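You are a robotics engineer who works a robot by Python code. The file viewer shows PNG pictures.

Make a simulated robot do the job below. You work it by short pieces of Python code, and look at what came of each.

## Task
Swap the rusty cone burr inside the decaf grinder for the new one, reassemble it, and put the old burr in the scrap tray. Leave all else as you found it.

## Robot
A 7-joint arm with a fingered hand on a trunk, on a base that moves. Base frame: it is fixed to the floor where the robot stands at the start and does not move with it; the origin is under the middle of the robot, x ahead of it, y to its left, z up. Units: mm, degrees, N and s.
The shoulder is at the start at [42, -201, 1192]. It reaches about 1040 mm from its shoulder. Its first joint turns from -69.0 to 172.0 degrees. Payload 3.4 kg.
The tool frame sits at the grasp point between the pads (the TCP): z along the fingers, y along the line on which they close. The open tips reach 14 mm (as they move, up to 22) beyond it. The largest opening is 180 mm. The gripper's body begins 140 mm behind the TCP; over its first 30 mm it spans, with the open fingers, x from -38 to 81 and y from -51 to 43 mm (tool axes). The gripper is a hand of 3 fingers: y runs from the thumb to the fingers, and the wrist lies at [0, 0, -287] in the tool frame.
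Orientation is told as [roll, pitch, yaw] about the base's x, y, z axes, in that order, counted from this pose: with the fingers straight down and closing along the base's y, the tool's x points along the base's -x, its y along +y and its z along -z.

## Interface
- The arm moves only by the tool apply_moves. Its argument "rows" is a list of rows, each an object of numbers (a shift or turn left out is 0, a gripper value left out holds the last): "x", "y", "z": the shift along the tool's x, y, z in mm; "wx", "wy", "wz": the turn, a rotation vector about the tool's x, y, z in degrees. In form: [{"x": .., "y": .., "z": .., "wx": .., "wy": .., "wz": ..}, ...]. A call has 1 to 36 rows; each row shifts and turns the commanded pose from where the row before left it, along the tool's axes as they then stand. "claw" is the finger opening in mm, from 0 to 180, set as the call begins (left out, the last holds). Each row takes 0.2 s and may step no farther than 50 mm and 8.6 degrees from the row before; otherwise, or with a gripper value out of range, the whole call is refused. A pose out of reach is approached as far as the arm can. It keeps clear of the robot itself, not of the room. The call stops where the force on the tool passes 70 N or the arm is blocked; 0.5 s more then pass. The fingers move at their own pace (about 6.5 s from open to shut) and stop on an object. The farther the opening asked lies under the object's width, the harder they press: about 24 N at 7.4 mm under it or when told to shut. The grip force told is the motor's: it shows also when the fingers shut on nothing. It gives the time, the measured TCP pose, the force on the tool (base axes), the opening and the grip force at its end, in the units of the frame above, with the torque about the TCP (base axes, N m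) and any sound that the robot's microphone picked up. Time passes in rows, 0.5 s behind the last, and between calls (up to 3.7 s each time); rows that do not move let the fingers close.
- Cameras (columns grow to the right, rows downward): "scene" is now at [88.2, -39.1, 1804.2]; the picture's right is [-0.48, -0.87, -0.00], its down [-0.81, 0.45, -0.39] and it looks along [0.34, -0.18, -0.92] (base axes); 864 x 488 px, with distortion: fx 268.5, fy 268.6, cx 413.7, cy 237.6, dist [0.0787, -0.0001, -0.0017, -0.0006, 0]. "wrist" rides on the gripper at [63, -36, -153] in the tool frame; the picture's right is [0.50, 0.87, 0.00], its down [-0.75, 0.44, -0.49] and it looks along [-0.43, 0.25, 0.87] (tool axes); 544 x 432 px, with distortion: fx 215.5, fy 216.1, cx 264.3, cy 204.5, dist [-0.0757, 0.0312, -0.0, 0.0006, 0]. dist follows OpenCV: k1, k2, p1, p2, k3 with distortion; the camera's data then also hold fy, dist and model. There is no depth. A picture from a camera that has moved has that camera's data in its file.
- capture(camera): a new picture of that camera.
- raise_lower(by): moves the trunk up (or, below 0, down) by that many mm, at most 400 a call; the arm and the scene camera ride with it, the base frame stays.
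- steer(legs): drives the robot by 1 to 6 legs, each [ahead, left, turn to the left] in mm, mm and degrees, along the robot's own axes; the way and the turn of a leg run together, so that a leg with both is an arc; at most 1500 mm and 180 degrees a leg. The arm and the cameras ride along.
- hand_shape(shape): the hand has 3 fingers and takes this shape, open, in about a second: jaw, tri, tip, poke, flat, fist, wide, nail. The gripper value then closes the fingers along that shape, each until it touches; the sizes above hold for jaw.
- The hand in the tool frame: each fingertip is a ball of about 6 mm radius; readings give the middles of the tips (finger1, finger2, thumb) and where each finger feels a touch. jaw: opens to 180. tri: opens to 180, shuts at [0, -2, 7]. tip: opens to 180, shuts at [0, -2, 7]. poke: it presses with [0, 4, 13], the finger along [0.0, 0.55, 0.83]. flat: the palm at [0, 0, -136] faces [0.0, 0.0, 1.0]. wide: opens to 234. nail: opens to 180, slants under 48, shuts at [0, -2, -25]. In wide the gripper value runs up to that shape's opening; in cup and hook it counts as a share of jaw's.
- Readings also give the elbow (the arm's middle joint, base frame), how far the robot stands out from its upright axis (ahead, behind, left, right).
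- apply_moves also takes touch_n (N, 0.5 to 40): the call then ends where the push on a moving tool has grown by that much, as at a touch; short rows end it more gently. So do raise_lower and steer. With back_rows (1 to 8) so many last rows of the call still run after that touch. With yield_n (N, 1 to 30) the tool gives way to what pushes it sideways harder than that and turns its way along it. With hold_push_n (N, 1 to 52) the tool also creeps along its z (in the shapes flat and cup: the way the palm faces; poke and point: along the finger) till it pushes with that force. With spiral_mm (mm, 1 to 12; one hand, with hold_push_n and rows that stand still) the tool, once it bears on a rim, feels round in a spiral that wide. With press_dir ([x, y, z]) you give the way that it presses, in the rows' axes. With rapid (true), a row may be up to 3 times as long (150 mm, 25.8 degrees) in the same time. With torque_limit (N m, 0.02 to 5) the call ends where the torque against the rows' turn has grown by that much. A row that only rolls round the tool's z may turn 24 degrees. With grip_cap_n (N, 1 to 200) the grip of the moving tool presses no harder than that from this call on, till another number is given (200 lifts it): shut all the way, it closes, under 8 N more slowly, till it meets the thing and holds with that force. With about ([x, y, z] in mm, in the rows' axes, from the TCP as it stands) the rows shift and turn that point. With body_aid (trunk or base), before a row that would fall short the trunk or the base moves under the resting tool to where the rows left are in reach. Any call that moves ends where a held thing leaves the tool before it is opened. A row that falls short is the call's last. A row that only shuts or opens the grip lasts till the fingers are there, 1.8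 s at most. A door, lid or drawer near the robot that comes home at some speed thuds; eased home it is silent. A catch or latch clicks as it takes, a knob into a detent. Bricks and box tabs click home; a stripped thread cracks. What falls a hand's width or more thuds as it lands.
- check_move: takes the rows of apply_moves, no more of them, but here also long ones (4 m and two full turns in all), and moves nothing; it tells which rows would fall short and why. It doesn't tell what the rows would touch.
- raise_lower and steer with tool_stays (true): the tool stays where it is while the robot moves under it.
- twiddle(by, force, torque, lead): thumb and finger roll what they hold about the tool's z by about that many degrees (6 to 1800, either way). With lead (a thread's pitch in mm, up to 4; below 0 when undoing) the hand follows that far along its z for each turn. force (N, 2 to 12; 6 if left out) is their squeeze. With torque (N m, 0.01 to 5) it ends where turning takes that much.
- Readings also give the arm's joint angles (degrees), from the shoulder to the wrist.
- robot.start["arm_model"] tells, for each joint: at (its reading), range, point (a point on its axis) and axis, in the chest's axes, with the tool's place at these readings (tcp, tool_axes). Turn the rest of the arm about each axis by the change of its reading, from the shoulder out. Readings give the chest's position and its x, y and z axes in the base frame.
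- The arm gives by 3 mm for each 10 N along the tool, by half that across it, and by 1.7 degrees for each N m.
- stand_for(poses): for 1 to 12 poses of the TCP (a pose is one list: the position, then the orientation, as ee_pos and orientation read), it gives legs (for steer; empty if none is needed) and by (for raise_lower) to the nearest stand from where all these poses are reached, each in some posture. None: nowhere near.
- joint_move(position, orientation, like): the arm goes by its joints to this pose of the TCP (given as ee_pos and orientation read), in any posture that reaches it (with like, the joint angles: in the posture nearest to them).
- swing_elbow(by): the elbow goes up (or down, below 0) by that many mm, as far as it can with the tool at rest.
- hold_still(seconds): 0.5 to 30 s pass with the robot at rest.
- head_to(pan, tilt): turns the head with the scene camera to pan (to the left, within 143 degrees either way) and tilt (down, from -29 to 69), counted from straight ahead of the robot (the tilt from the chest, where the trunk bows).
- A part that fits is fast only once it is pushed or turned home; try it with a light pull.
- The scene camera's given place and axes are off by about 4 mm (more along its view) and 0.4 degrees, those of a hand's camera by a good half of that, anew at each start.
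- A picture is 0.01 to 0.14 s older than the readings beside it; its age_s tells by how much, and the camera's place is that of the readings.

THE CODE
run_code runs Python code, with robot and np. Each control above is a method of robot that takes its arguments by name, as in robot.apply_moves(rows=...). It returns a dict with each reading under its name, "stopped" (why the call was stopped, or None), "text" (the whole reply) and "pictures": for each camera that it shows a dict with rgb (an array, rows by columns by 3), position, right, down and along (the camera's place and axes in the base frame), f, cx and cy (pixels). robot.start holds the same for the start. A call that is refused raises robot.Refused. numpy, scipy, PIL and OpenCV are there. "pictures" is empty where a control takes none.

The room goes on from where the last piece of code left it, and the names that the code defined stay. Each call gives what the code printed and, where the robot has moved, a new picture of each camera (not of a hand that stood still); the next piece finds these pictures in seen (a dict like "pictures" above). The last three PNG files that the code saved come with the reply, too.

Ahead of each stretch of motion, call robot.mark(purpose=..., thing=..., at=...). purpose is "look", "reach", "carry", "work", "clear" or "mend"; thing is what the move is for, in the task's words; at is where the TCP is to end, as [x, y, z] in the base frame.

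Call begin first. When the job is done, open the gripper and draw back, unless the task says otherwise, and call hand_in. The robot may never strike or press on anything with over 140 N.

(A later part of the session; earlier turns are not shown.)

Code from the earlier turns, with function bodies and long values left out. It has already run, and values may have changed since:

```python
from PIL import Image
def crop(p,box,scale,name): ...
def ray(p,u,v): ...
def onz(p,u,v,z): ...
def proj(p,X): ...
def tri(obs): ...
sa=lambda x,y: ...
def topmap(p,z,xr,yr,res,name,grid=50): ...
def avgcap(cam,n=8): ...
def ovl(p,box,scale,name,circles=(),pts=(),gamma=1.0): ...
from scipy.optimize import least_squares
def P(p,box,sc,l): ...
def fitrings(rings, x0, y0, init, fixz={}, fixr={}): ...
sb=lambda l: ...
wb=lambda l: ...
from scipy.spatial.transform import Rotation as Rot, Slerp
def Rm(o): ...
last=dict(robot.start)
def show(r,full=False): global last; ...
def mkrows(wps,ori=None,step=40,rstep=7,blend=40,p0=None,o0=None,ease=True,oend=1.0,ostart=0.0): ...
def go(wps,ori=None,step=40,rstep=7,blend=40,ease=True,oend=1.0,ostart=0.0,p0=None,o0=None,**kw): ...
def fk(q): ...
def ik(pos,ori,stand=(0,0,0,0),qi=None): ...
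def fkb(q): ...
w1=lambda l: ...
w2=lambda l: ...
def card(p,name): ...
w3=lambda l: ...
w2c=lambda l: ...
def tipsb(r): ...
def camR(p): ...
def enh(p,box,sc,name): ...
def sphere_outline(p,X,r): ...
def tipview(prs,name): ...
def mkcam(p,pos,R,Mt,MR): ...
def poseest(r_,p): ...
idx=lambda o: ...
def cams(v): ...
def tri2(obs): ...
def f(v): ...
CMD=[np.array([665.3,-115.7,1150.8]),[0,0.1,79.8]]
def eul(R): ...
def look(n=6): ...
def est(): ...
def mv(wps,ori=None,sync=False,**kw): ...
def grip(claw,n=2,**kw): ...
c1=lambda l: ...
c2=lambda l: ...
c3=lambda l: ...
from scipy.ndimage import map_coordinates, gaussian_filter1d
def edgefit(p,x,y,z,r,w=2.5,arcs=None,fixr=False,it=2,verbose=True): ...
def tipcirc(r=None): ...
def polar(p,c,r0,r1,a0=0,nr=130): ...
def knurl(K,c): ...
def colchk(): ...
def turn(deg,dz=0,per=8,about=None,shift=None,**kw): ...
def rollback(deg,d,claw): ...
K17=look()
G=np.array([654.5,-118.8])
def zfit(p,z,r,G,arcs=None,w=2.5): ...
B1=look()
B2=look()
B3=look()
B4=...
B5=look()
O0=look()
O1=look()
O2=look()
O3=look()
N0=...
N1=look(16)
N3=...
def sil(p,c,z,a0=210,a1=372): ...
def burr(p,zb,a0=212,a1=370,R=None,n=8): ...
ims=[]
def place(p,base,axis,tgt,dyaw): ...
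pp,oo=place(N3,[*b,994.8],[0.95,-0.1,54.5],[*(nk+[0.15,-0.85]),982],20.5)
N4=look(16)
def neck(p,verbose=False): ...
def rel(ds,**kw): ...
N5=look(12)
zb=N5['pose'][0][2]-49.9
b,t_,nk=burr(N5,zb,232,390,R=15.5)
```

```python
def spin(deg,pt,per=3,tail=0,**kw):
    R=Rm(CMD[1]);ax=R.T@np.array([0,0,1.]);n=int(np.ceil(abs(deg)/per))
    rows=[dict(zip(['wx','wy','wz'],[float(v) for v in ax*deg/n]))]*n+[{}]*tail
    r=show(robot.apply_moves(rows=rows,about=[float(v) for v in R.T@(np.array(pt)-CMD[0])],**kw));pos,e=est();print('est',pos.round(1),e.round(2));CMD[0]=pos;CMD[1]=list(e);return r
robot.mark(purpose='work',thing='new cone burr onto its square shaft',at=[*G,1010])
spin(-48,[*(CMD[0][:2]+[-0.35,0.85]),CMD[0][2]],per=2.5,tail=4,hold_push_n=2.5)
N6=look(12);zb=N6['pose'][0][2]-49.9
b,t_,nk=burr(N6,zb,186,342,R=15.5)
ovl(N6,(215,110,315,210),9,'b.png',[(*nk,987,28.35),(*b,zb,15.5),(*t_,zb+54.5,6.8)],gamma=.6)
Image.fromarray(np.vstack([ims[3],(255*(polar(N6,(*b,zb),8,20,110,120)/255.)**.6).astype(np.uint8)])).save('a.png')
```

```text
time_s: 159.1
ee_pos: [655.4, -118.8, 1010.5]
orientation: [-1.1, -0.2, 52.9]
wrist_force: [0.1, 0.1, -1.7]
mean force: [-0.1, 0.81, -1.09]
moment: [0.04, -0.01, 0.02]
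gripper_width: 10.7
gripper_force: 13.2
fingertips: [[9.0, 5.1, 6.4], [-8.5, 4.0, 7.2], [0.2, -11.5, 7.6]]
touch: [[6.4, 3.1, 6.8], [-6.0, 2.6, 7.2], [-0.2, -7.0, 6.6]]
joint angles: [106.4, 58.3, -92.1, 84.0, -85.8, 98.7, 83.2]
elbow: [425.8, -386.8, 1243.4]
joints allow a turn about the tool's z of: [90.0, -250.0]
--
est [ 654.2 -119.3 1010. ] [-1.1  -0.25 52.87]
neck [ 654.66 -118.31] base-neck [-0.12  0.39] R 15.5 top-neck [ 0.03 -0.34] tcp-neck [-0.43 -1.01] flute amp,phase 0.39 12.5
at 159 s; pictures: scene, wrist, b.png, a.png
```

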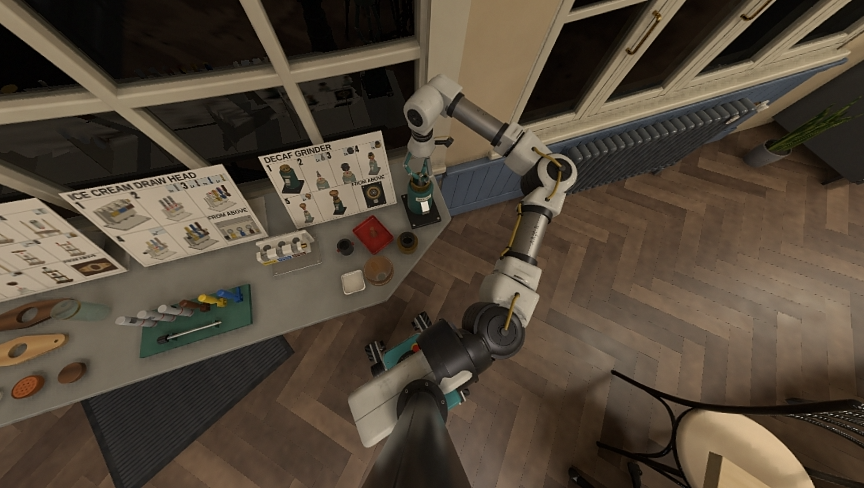

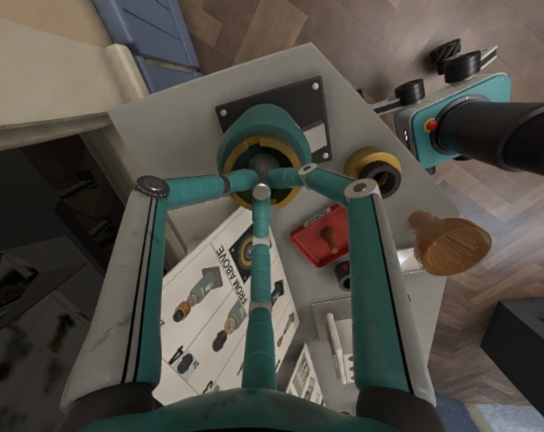

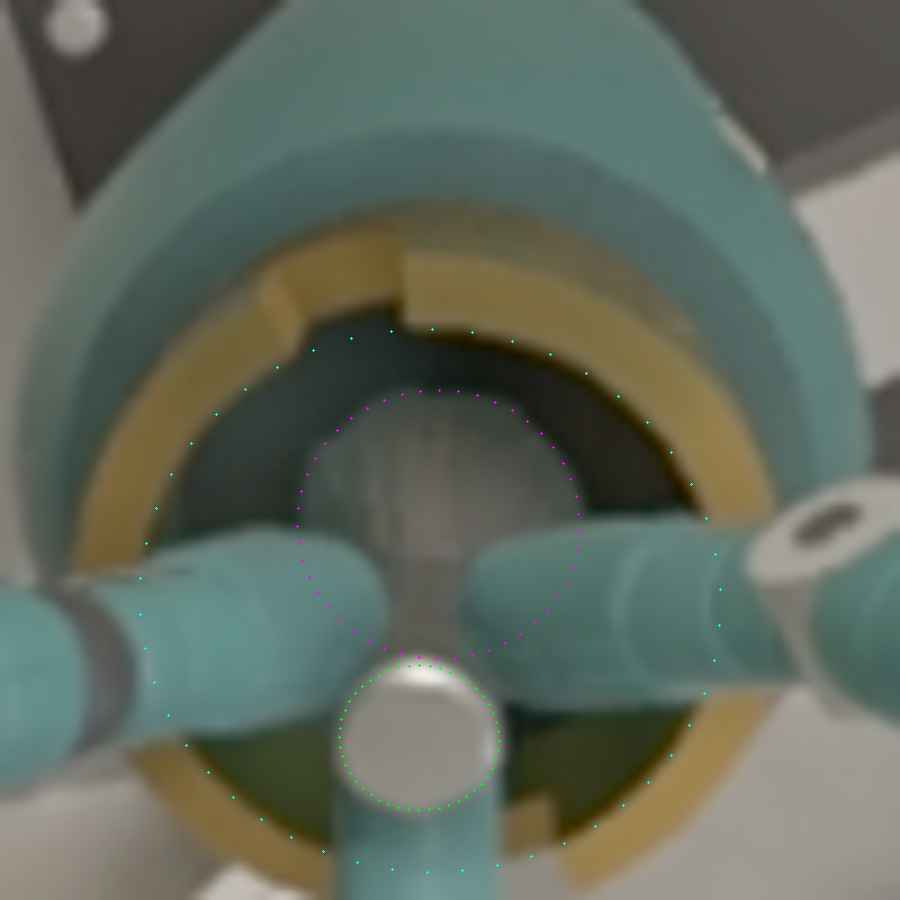

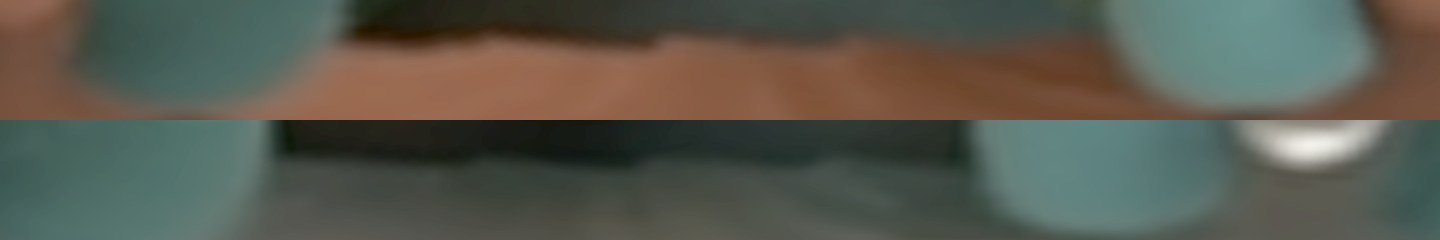

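```python
rel([[0,0,-0.8]]*10,touch_n=5)
N7=look(12);zb=N7['pose'][0][2]-49.9
b,t_,nk=burr(N7,zb,186,342,R=15.5)
def tabang(p,c,z,a0):
    im=polar(p,(c[0],c[1],z),30.5,33.5,a0-180,8).astype(float).mean(0);red=np.clip(im[:,0]-1.5*im[:,1]-5,0,None);A=a0-180+np.arange(0,360,.25)
    m=(abs(A-a0)<25)&(red>.5*red[abs(A-a0)<25].max());return round(float(A[m].mean()),1),float(np.ptp(A[m]))
for p,zt in ((B1,1001.5),(B2,1001.5),(B3,1072.3),(B4,841.5),(B5,841),(N0,841),(N1,841)):
    c0=G if zt>900 else [503,201];a=edgefit(p,*c0,zt,18.9,w=3);print(tabang(p,a,zt-16,285))
print(tabang(N1,a,825,110))
```

```text
time_s: 161.2
ee_pos: [654.1, -118.6, 1008.9]
orientation: [-1.1, -0.2, 52.9]
wrist_force: [-1.4, 1.5, 0.5]
moment: [0.01, -0.03, -0.01]
gripper_width: 10.7
gripper_force: 12.9
fingertips: [[9.0, 5.1, 6.4], [-9.0, 5.7, 6.6], [0.2, -11.5, 7.6]]
touch: [[6.3, 3.0, 5.8], [-6.0, 3.8, 7.1], [0.3, -7.0, 6.6]]
joint angles: [106.1, 58.3, -92.1, 83.9, -85.9, 98.5, 83.1]
elbow: [423.8, -389.0, 1245.2]
joints allow a turn about the tool's z of: [90.0, -250.0]
stopped in row 8: the force on the tool changed by as much as was asked; the commanded pose now lies on the row's line, as far along as the tool got
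--
est [ 654.  -119.3 1007.9] [-1.08 -0.22 52.78]
neck [ 654.28 -118.09] base-neck [0.03 0.4 ] R 15.5 top-neck [ 0.04 -0.32] tcp-neck [-0.3 -1.2] flute amp,phase 0.31 11.5
circle [ 654.54 -118.89 1001.5    18.95] mad 0.02
(278.5, 14.0)
circle [ 654.98 -118.49 1001.5    18.95] mad 0.01
(279.2, 14.0)
circle [ 654.53 -119.2  1072.3    19.08] mad 0.11
(279.9, 13.75)
circle [504.04 200.94 841.5   19.01] mad 0.02
(290.5, 13.0)
circle [503.28 201.6  841.    19.23] mad 0.03
(290.5, 13.0)
circle [502.82 202.24 841.    19.22] mad 0.14
(289.2, 13.0)
circle [502.57 200.8  841.    19.15] mad 0.09
(288.9, 13.75)
(111.1, 12.75)
at 161 s; pictures: scene, wrist
```

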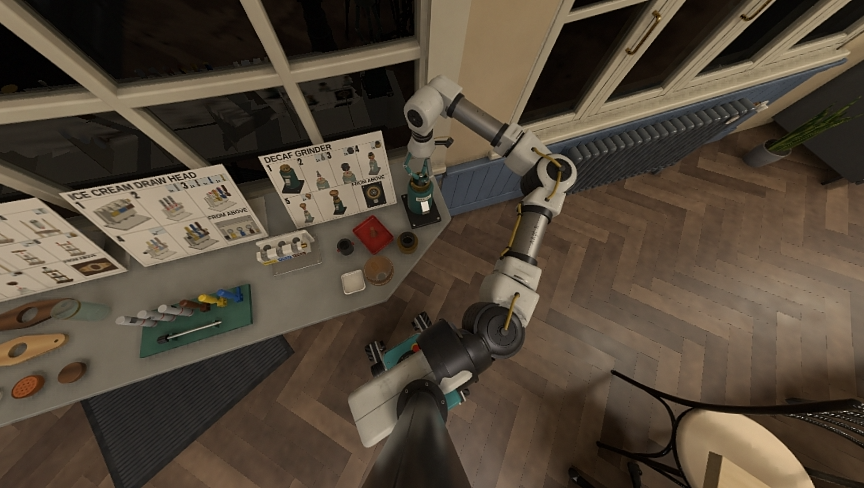

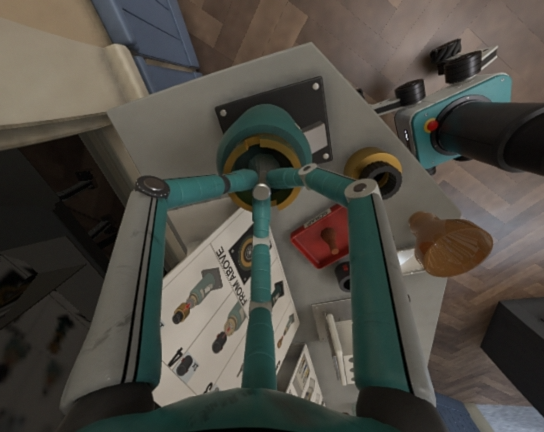

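```python
robot.mark(purpose='clear',thing='new cone burr',at=[*G,1060])
show(robot.apply_moves(rows=[{}],claw=30))
N8=look();zfit(N8,1014,6.9,G)
robot.mark(purpose='reach',thing='ring burr',at=[503,201.4,839])
mv([[*G,1068],[560,70,1040],[503,201.4,950],[503,201.4,875]],[0,0,80],step=30,blend=50,claw=68,ostart=.08)
B6=look();a=edgefit(B6,503,201.4,841.3,19);print(tabang(B6,a,825,288))
mv([[a[0]-B6['pose'][0][0]+CMD[0][0],a[1]-B6['pose'][0][1]+CMD[0][1],838]],step=9)
B7=look();a=edgefit(B7,503,201.4,841.3,19);d=B7['pose'][1].T@(np.array(a[:3])-B7['pose'][0]);print(d)
ovl(N8,(215,110,315,210),8,'b.png',gamma=.6)
ovl(B7,(200,110,330,240),7,'a.png',[a],gamma=.6)
```

```text
time_s: 162.4
ee_pos: [653.8, -119.8, 1008.0]
orientation: [-1.1, -0.2, 52.9]
wrist_force: [-0.2, 0.5, -0.6]
mean force: [-0.04, 0.74, 0.53]
moment: [-0.03, -0.01, 0.01]
gripper_width: 29.4
gripper_force: 0.1
fingertips: [[18.1, 9.9, 6.3], [-18.4, 9.9, 7.9], [0.6, -20.2, 6.0]]
joint angles: [106.1, 58.4, -92.1, 84.1, -86.0, 98.5, 83.2]
elbow: [423.8, -389.0, 1245.2]
joints allow a turn about the tool's z of: [90.0, -250.0]
--
zfit [ 653.9  -118.68 1013.47    7.25]
time_s: 166.8
ee_pos: [501.9, 201.7, 874.8]
orientation: [0.0, 0.4, 79.9]
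wrist_force: [-0.3, -0.4, -0.1]
moment: [0.0, 0.03, -0.02]
gripper_width: 68.2
gripper_force: 0.0
fingertips: [[33.8, 19.7, 7.4], [-35.0, 19.8, 6.7], [0.4, -39.6, 6.9]]
joint angles: [94.0, 21.4, -95.1, 84.8, -89.7, 85.4, 93.7]
elbow: [493.1, -152.3, 1193.6]
joints allow a turn about the tool's z of: [80.0, -260.0]
--
est [502.8 201.2 873.1] [ 0.    0.44 79.86] est-cmd [-0.2 -0.2 -1.9] stopped None
circle [502.48 201.92 841.3   19.13] mad 0.12
(290.4, 12.25)
time_s: 168.7
ee_pos: [502.8, 201.7, 837.2]
orientation: [0.0, 0.4, 79.9]
wrist_force: [0.0, -0.3, 0.3]
moment: [0.01, 0.01, 0.0]
gripper_width: 68.2
gripper_force: 0.1
fingertips: [[33.8, 19.7, 7.4], [-35.0, 19.8, 6.7], [0.4, -39.6, 6.9]]
joint angles: [91.2, 21.0, -96.5, 84.0, -92.0, 82.8, 93.6]
elbow: [491.4, -151.0, 1175.9]
joints allow a turn about the tool's z of: [80.0, -260.0]
--
est [502.9 201.3 836.7] [ 0.02  0.4  79.87] est-cmd [ 0.2 -0.8 -1.3] stopped None
circle [503.1  201.61 841.3   19.15] mad 0.1
[-0.27699474 -0.14584225 -4.6139285 ]
at 169 s; pictures: scene, wrist, b.png, a.png
```

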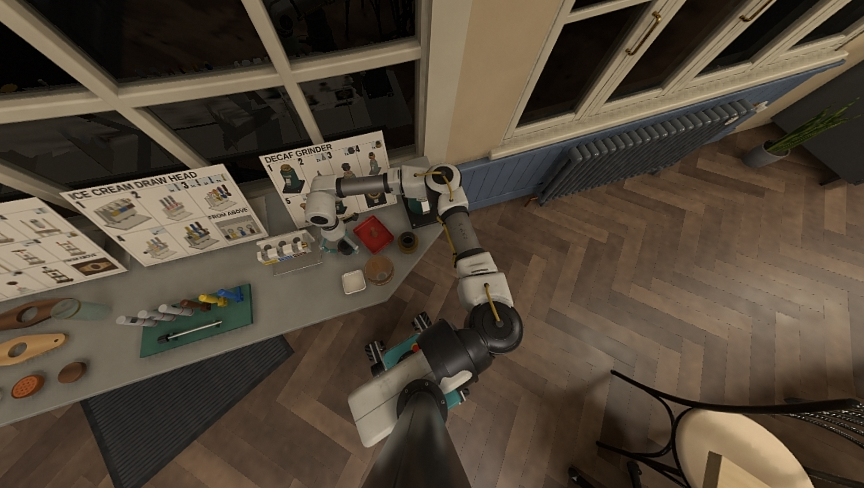

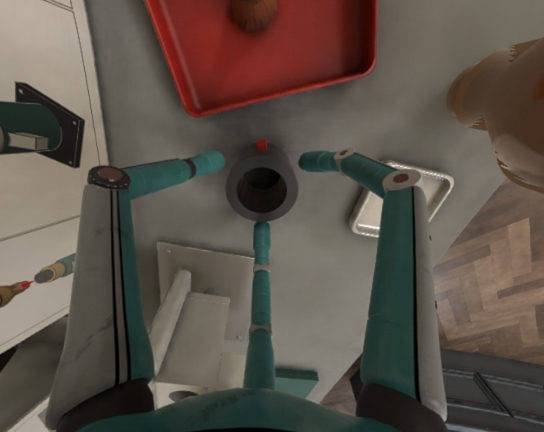

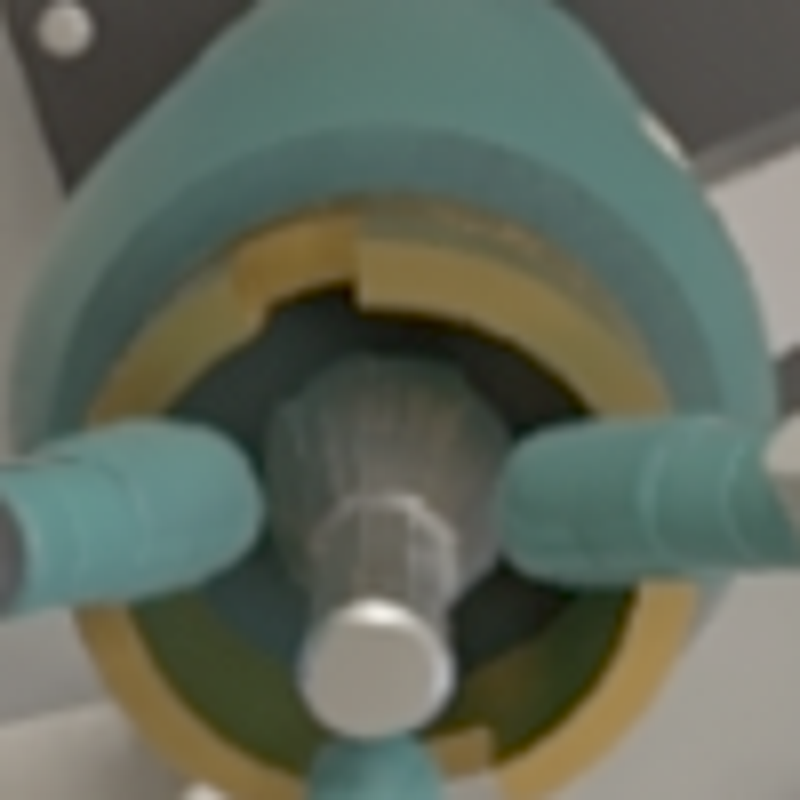

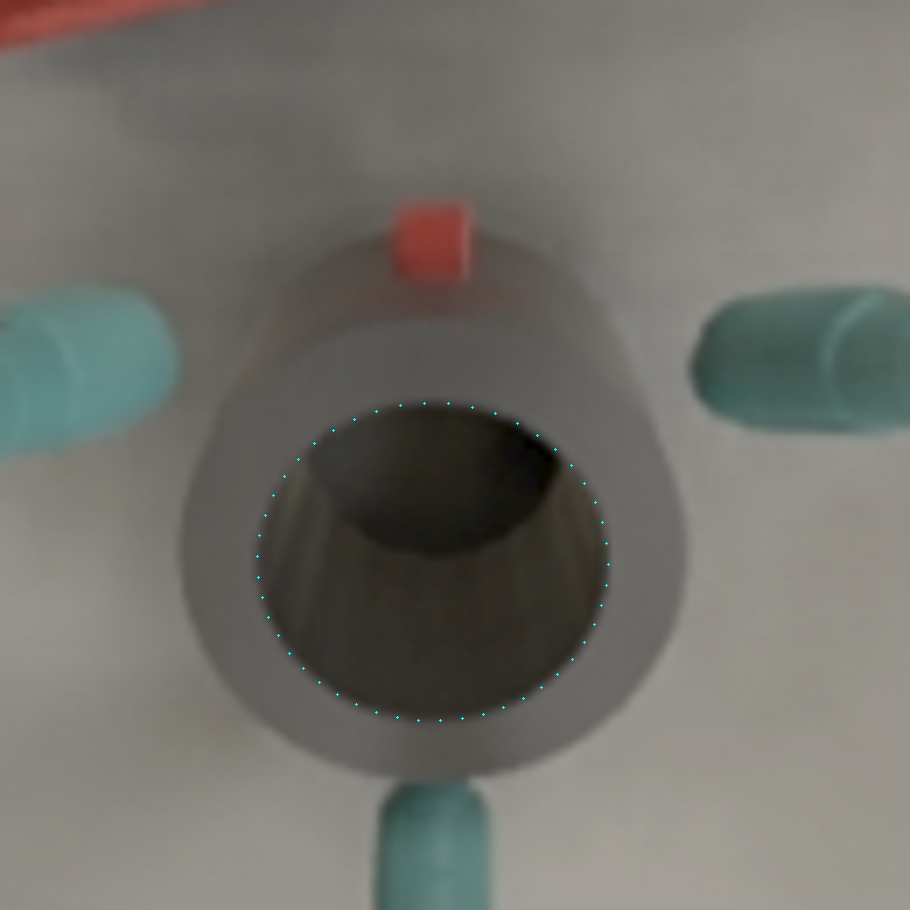

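```python
show(robot.apply_moves(rows=[dict(x=-.2,y=-.1,z=-4.3)],claw=60))
show(robot.apply_moves(rows=[{},{}],claw=44,grip_cap_n=14));print(tipcirc())
B8=look();a=edgefit(B8,503,201.4,841.3,19);print(B8['pose'][1].T@(np.array(a[:3])-B8['pose'][0]),tabang(B8,a,825,288))
CMD[0]=B8['pose'][0].copy();CMD[1]=[0.01,0.4,79.87]
robot.mark(purpose='carry',thing='ring burr',at=[*G,1001])
if len(last.get('touch',[]))==3:
    oo=list(eul(Rot.from_euler('z',-11.8,degrees=True).as_matrix()@Rm(CMD[1])))
    mv([[*CMD[0][:2],960],[590,10,1080],[654.4,-118.8,1080],[654.4,-118.8,1062]],oo,step=24,blend=60)
    B9=look(12)
    ovl(B9,(200,100,330,230),9,'a.png',gamma=.6)
```

```text
time_s: 170.3
ee_pos: [504.6, 201.4, 841.4]
orientation: [0.0, 0.4, 79.9]
wrist_force: [0.3, 1.1, 0.3]
moment: [0.0, 0.01, -0.01]
gripper_width: 59.8
gripper_force: 0.0
fingertips: [[32.1, 19.2, 7.1], [-32.0, 17.6, 7.1], [-0.2, -36.4, 7.7]]
joint angles: [91.5, 21.1, -96.3, 84.0, -91.7, 83.1, 93.5]
elbow: [491.9, -148.7, 1177.4]
joints allow a turn about the tool's z of: [80.0, -260.0]
--
time_s: 171.5
ee_pos: [504.7, 201.3, 841.0]
orientation: [0.1, 0.4, 79.8]
wrist_force: [0.9, -0.2, 0.3]
mean force: [0.62, 0.07, -0.1]
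moment: [-0.01, 0.04, 0.0]
gripper_width: 48.8
gripper_force: 14.1
fingertips: [[26.8, 16.6, 8.0], [-25.7, 16.5, 6.8], [0.4, -29.4, 7.7]]
touch: [[24.3, 13.6, 6.5], [-23.0, 14.7, 6.2], [0.2, -25.9, 7.3]]
joint angles: [91.5, 21.1, -96.3, 84.0, -91.7, 83.1, 93.5]
elbow: [489.6, -146.6, 1178.6]
joints allow a turn about the tool's z of: [80.0, -260.0]
--
(array([0.6, 1.1]), 30.5)
circle [502.57 201.08 841.3   19.15] mad 0.1
[-0.00349951  1.64002985 -1.10252403] (290.8, 12.5)
time_s: 177.0
ee_pos: [652.9, -118.6, 1062.6]
orientation: [-0.1, 0.6, 68.4]
wrist_force: [-0.4, -0.4, -3.1]
moment: [0.01, -0.03, 0.01]
gripper_width: 49.3
gripper_force: 13.6
fingertips: [[26.8, 16.6, 8.0], [-27.1, 16.1, 7.2], [0.4, -29.4, 7.7]]
touch: [[23.1, 13.7, 7.2], [-23.8, 13.7, 7.0], [-0.7, -26.2, 7.7]]
joint angles: [107.1, 56.2, -86.9, 80.2, -85.6, 105.6, 66.5]
elbow: [429.9, -379.1, 1258.8]
joints allow a turn about the tool's z of: [100.0, -230.0]
--
est [ 653.4 -119.6 1062.1] [-0.08  0.58 68.34] est-cmd [-1.  -0.8  0.1] stopped None
at 177 s; pictures: scene, wrist, a.png
```

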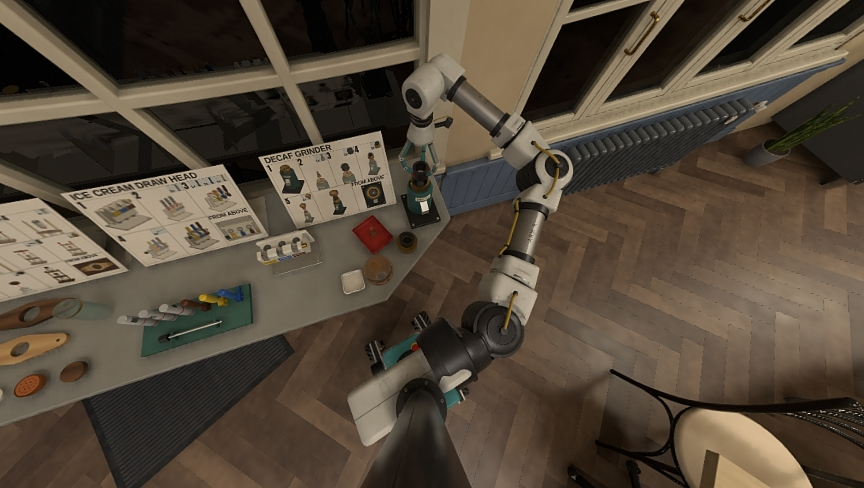

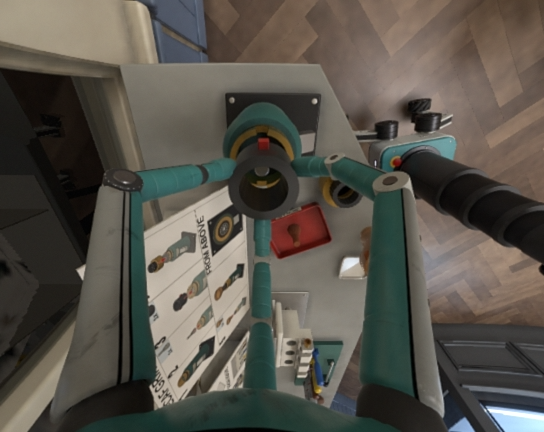

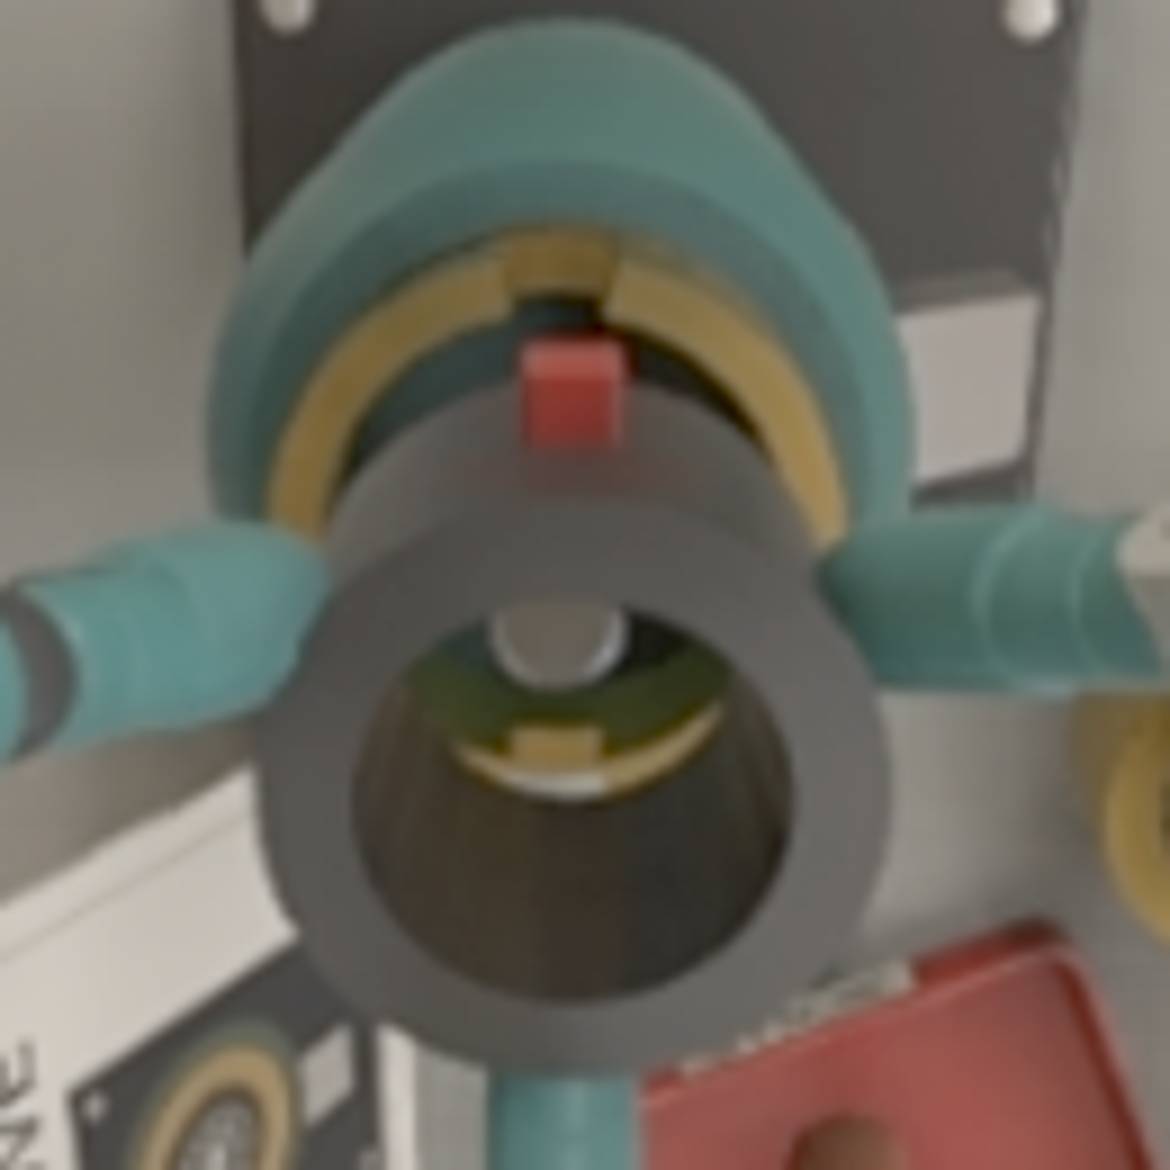

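```python
def ringm(p,dz=1.1):
    pos=p['pose'][0];zt=pos[2]+dz
    a=edgefit(p,*pos[:2],zt,19,w=3.5,verbose=False);y=eul(p['pose'][1])[2]
    b=edgefit(p,a[0],a[1],zt-41,17.65,arcs=[(y+30-52,y+30+52)],fixr=True,w=1.8,verbose=False)
    n=edgefit(p,*G,987,35,arcs=[(y+210-65,260),(297,y+210+65)],fixr=True,w=2,verbose=False)
    s_=edgefit(p,*G,1013.5,7.1,arcs=[(y-60,y+120)],fixr=True,w=2,verbose=False)
    n=np.array(n[:2]);print('neck',n.round(2),'top-neck',(a[:2]-n).round(2),'r',round(a[3],2),'bot-neck',(b[:2]-n).round(2),'stem-neck',(s_[:2]-n).round(2),'tcp-neck',(pos[:2]-n).round(2),'tab',tabang(p,a,zt-16,280))
    return a,b,n,s_
ringm(B1,-1.8);ringm(B2,0.2);ringm(B3,-0.2)
a,b,n,s_=ringm(B9)
ovl(B9,(200,100,330,230),9,'a.png',[a,b,(*n,987,35),s_],gamma=.6)
```

```text
neck [ 655.68 -119.06] top-neck [-1.15  0.16] r 18.96 bot-neck [-1.45  0.69] stem-neck [-1.59  0.5 ] tcp-neck [-1.08  0.04] tab (278.5, 14.0)
neck [ 656.09 -118.71] top-neck [-1.1   0.22] r 18.95 bot-neck [-0.8   1.17] stem-neck [-1.55  0.56] tcp-neck [-0.98  0.22] tab (279.2, 14.0)
neck [ 654.47 -118.35] top-neck [ 0.05 -0.84] r 19.08 bot-neck [ 0.23 -0.78] stem-neck [-1.09 -0.05] tcp-neck [-0.01 -0.82] tab (279.9, 13.75)
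neck [ 654.31 -118.28] top-neck [-2.14 -0.61] r 19.16 bot-neck [-1.62 -1.11] stem-neck [-0.46  0.78] tcp-neck [-0.93 -1.28] tab (278.9, 13.25)
at 177 s; pictures: a.png
```

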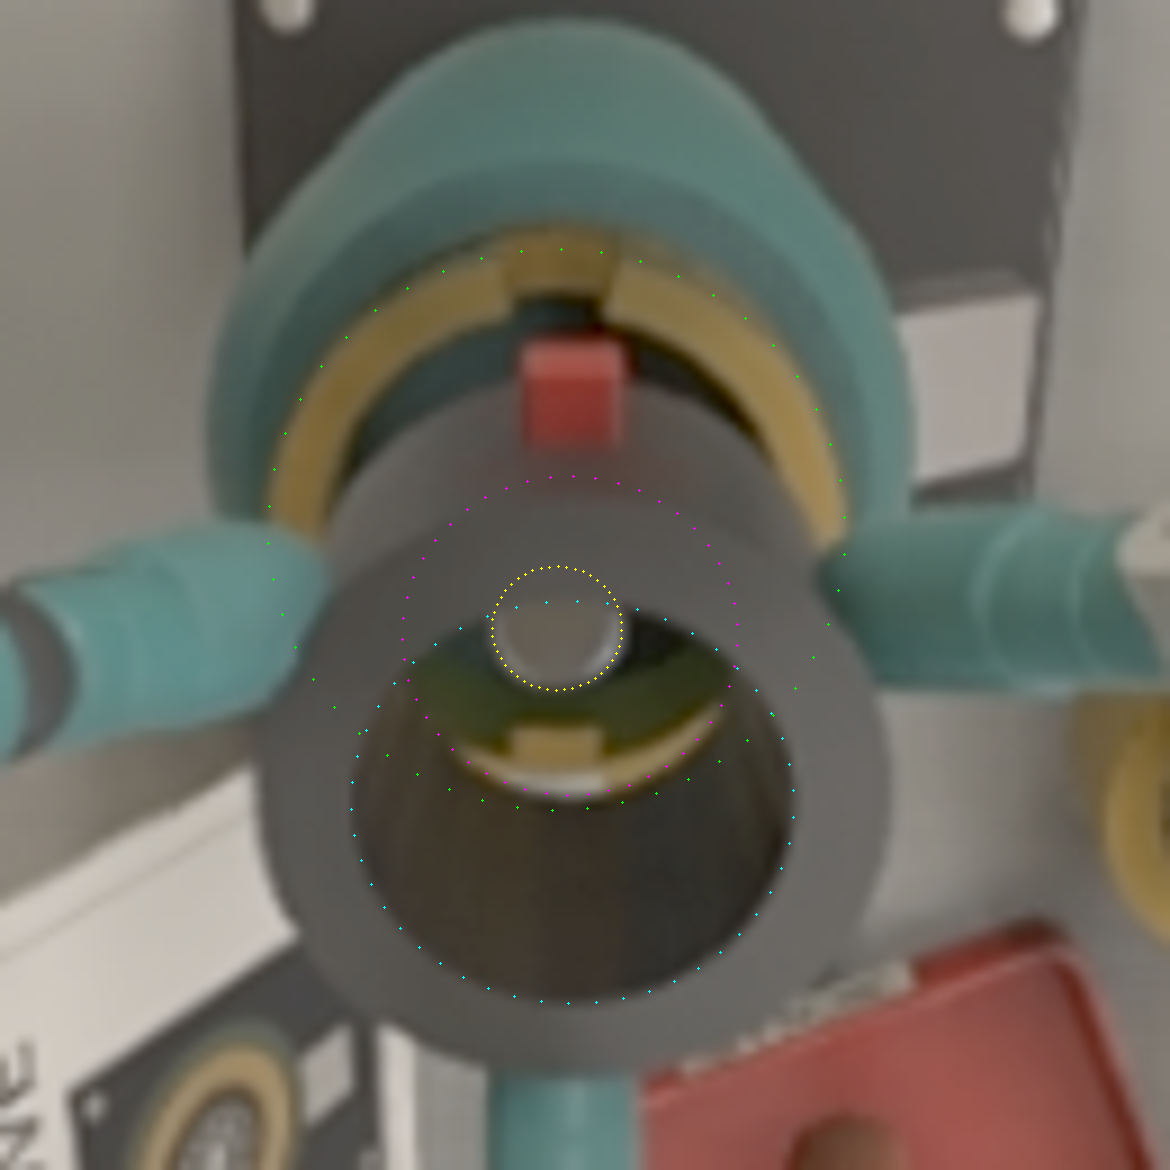

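```python
CMD[0]=B9['pose'][0].copy();CMD[1]=list(eul(B9['pose'][1]))
mv([CMD[0]+[1.85,0.3,-12],CMD[0]+[1.85,0.3,-31]],step=6)
B10=look(12);a,b,n,s_=ringm(B10)
ovl(B10,(200,100,330,230),9,'a.png',[a,b,(*n,987,35),s_,(*b[:3],27.8)],gamma=.6)
```

```text
time_s: 178.9
ee_pos: [655.5, -117.6, 1031.9]
orientation: [0.1, 0.1, 68.3]
wrist_force: [0.2, 0.1, -3.0]
moment: [-0.03, -0.01, 0.01]
gripper_width: 49.2
gripper_force: 13.9
fingertips: [[26.5, 14.0, 7.0], [-25.7, 14.9, 7.0], [-0.3, -30.0, 7.4]]
touch: [[24.4, 14.1, 6.8], [-22.3, 14.4, 7.4], [-0.4, -26.1, 7.0]]
joint angles: [104.2, 57.2, -87.2, 81.5, -86.3, 102.4, 66.7]
elbow: [427.5, -380.2, 1245.3]
joints allow a turn about the tool's z of: [100.0, -230.0]
--
est [ 655.6 -118.6 1031.1] [ 0.06  0.1  68.33] est-cmd [0.4 0.7 0. ] stopped None
neck [ 654.65 -118.59] top-neck [0.19 0.15] r 19.15 bot-neck [ 1.81 -0.11] stem-neck [-0.43  0.03] tcp-neck [0.99 0.04] tab (279.4, 13.75)
at 179 s; pictures: scene, wrist, a.png
```

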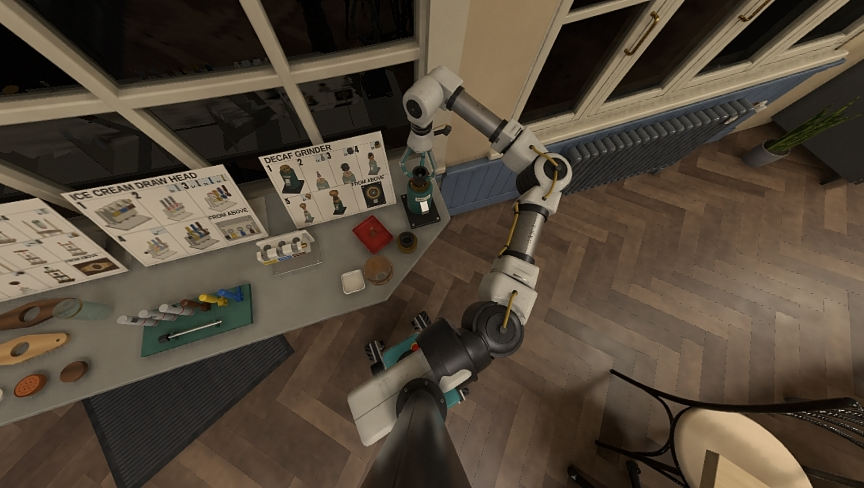

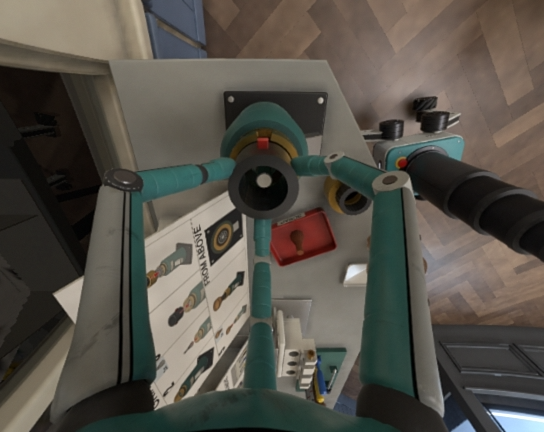

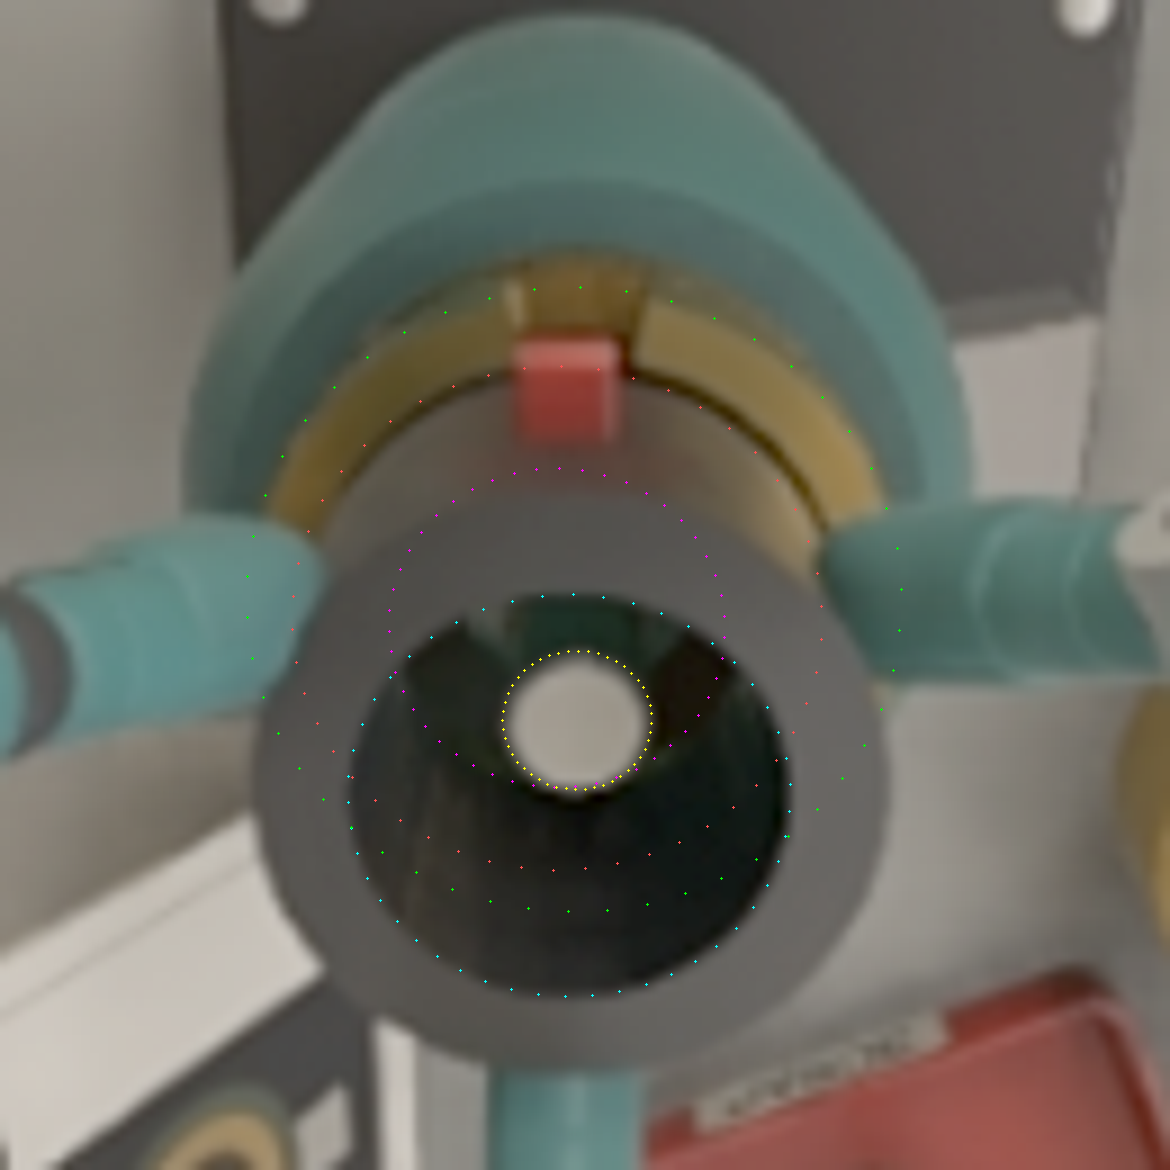

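```python
rel([[-0.7,-0.3,-0.8]]+[[0,0,-1.5]]*5+[[0,0,-2.5]]*12,touch_n=4.5)
B11=look(12);a,b,n,s_=ringm(B11)
ovl(B11,(200,100,330,230),8,'a.png',gamma=.6)
```

```text
time_s: 182.9
ee_pos: [655.1, -118.4, 1001.5]
orientation: [0.0, 0.1, 68.3]
wrist_force: [-0.5, -0.1, -0.8]
moment: [-0.03, -0.06, -0.02]
gripper_width: 49.2
gripper_force: 14.2
fingertips: [[26.5, 14.0, 7.0], [-28.2, 14.7, 6.8], [-0.3, -30.0, 7.4]]
touch: [[24.2, 12.7, 6.8], [-24.4, 13.5, 7.1], [-0.4, -27.7, 7.9]]
joint angles: [101.5, 58.0, -87.5, 82.9, -87.4, 99.5, 67.0]
elbow: [429.5, -387.1, 1234.2]
joints allow a turn about the tool's z of: [100.0, -230.0]
stopped in row 17: the force on the tool changed by as much as was asked; the commanded pose now lies on the row's line, as far along as the tool got
--
est [ 655.4 -118.8 1000.7] [-0.    0.07 68.33]
neck [ 655.74 -118.74] top-neck [-0.55  0.14] r 19.06 bot-neck [-0.59  0.16] stem-neck [-1.53  0.39] tcp-neck [-0.35 -0.1 ] tab (278.4, 14.25)
at 183 s; pictures: scene, wrist, a.png
```

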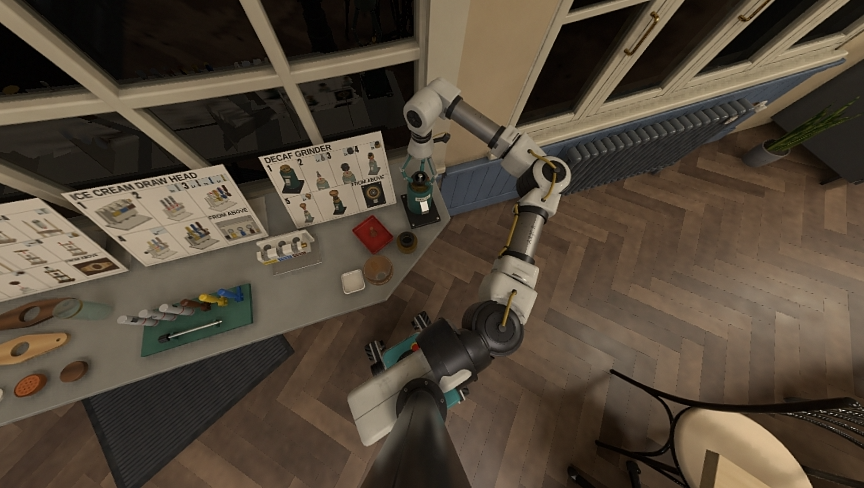

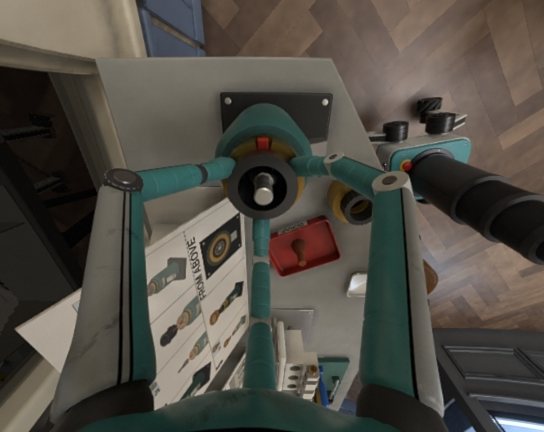

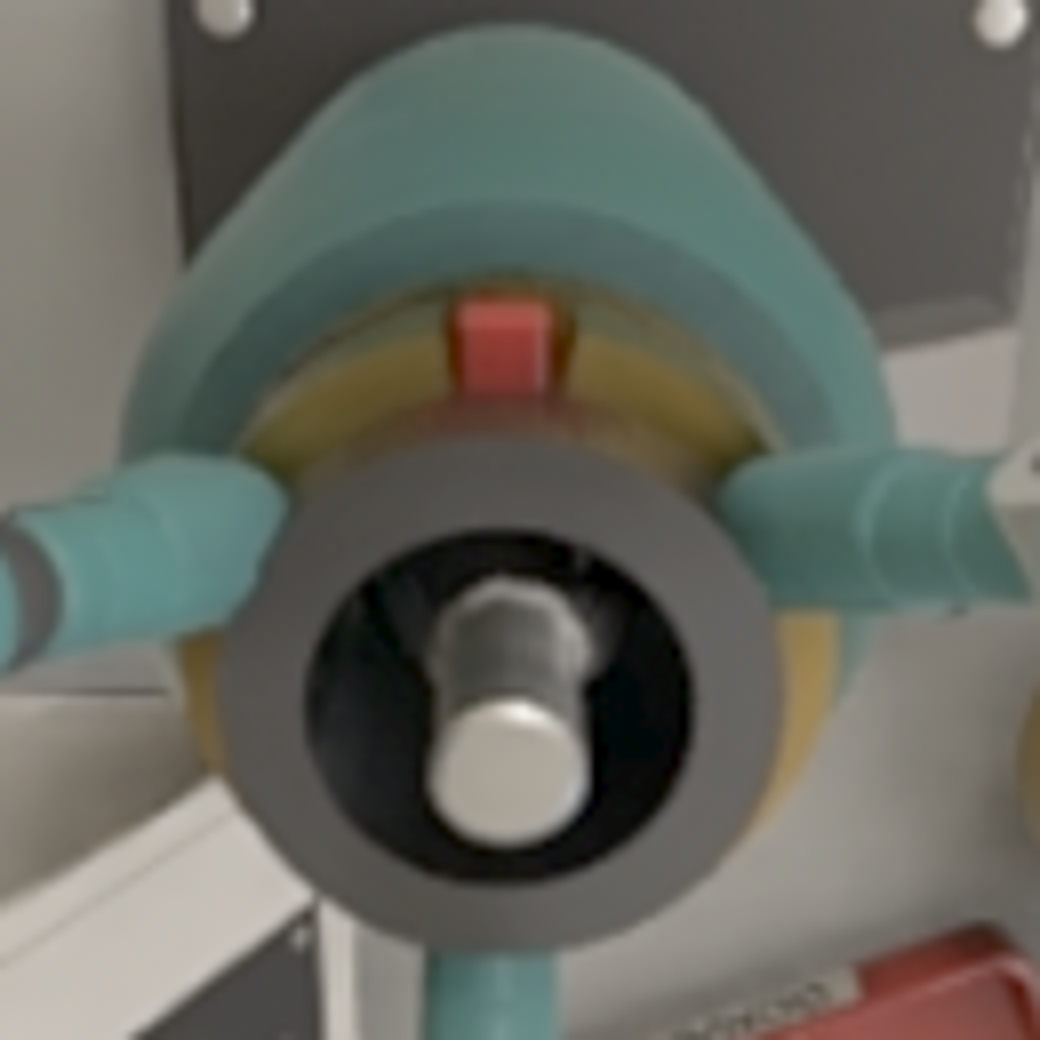

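```python
robot.mark(purpose='clear',thing='ring burr',at=[*G,1060])
show(robot.apply_moves(rows=[{}],claw=74))
B12=look();zfit(B12,1001.5,19,G);zfit(B12,1014,7,G);ringm(B12,.8)
ovl(B12,(200,100,330,230),6,'b.png',gamma=.6)
robot.mark(purpose='reach',thing='collar of the grinder',at=[482,-42,857])
mv([[*G,1062],[500,-50,1062],[482.3,-42.3,970],[482.3,-42.3,893]],[0,0,180],step=28,blend=45,ostart=.08,oend=.9)
K18=look();a=edgefit(K18,482.5,-42.3,862.5,19.8,w=3);edgefit(K17,482.5,-42.3,862.5,19.8,w=3);print(knurl(K18,a)[0])
CMD[0]=K18['pose'][0].copy();CMD[1]=list(eul(K18['pose'][1]))
mv([[a[0],a[1],875],[a[0],a[1],857]],[0,0,180],step=9)
K19=look();a=edgefit(K19,482.5,-42.3,862.5,19.8,w=3);d=K19['pose'][1].T@(np.array(a[:3])-K19['pose'][0]);print(d)
ovl(K19,(200,100,330,230),6,'a.png',[a],gamma=.6)
```

```text
time_s: 184.2
ee_pos: [655.3, -118.2, 1001.0]
orientation: [0.1, 0.1, 68.3]
wrist_force: [0.0, 0.1, -0.2]
mean force: [0.01, -0.37, -0.25]
moment: [0.03, 0.01, -0.02]
gripper_width: 74.0
gripper_force: 0.1
fingertips: [[39.5, 22.5, 7.2], [-37.0, 21.0, 7.2], [-0.3, -43.7, 7.2]]
joint angles: [101.4, 58.0, -87.5, 82.8, -87.4, 99.5, 66.9]
elbow: [429.5, -387.1, 1234.2]
joints allow a turn about the tool's z of: [100.0, -230.0]
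--
zfit [ 655.18 -118.71 1002.27   18.87]
zfit [ 653.92 -118.88 1014.02    7.3 ]
neck [ 654.46 -118.71] top-neck [0.68 0.36] r 18.98 bot-neck [0.63 0.32] stem-neck [-0.58  0.33] tcp-neck [ 0.83 -0.2 ] tab (278.4, 14.25)
time_s: 189.1
ee_pos: [482.7, -42.4, 892.8]
orientation: [0.4, 0.0, 179.6]
wrist_force: [-0.5, -0.1, -1.1]
moment: [0.03, 0.03, 0.0]
gripper_width: 73.9
gripper_force: 0.1
fingertips: [[37.8, 21.9, 6.7], [-37.0, 21.0, 7.2], [-0.3, -43.7, 7.2]]
joint angles: [90.7, 58.8, -87.4, 115.2, -92.0, 91.0, -13.0]
elbow: [427.6, -387.9, 1183.8]
joints allow a turn about the tool's z of: [180.0, -150.0]
--
est [482.6 -43.  891.8] [  0.37  -0.07 179.56] est-cmd [ 0.3 -0.7 -1.2] stopped None
circle [483.3  -42.5  862.5   19.65] mad 0.17
circle [482.18 -42.8  862.5   19.85] mad 0.16
(24, np.float64(63.6), np.float64(3.3))
time_s: 190.6
ee_pos: [483.5, -40.1, 859.4]
orientation: [-0.1, 0.4, -179.9]
wrist_force: [0.7, -0.1, -0.2]
moment: [-0.02, 0.06, 0.01]
gripper_width: 73.9
gripper_force: 0.1
fingertips: [[37.8, 21.9, 6.7], [-37.0, 21.0, 7.2], [-0.3, -43.7, 7.2]]
joint angles: [87.4, 58.8, -88.6, 115.0, -95.5, 87.6, -13.6]
elbow: [426.9, -390.9, 1170.2]
joints allow a turn about the tool's z of: [180.0, -150.0]
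--
est [483.6 -40.7 858.7] [  -0.07    0.33 -179.89] est-cmd [0.3 1.8 1.7] stopped None
circle [483.38 -42.   862.5   19.75] mad 0.15
[-0.22867806  1.27574554 -3.75725591]
at 191 s; pictures: scene, wrist, b.png, a.png
```

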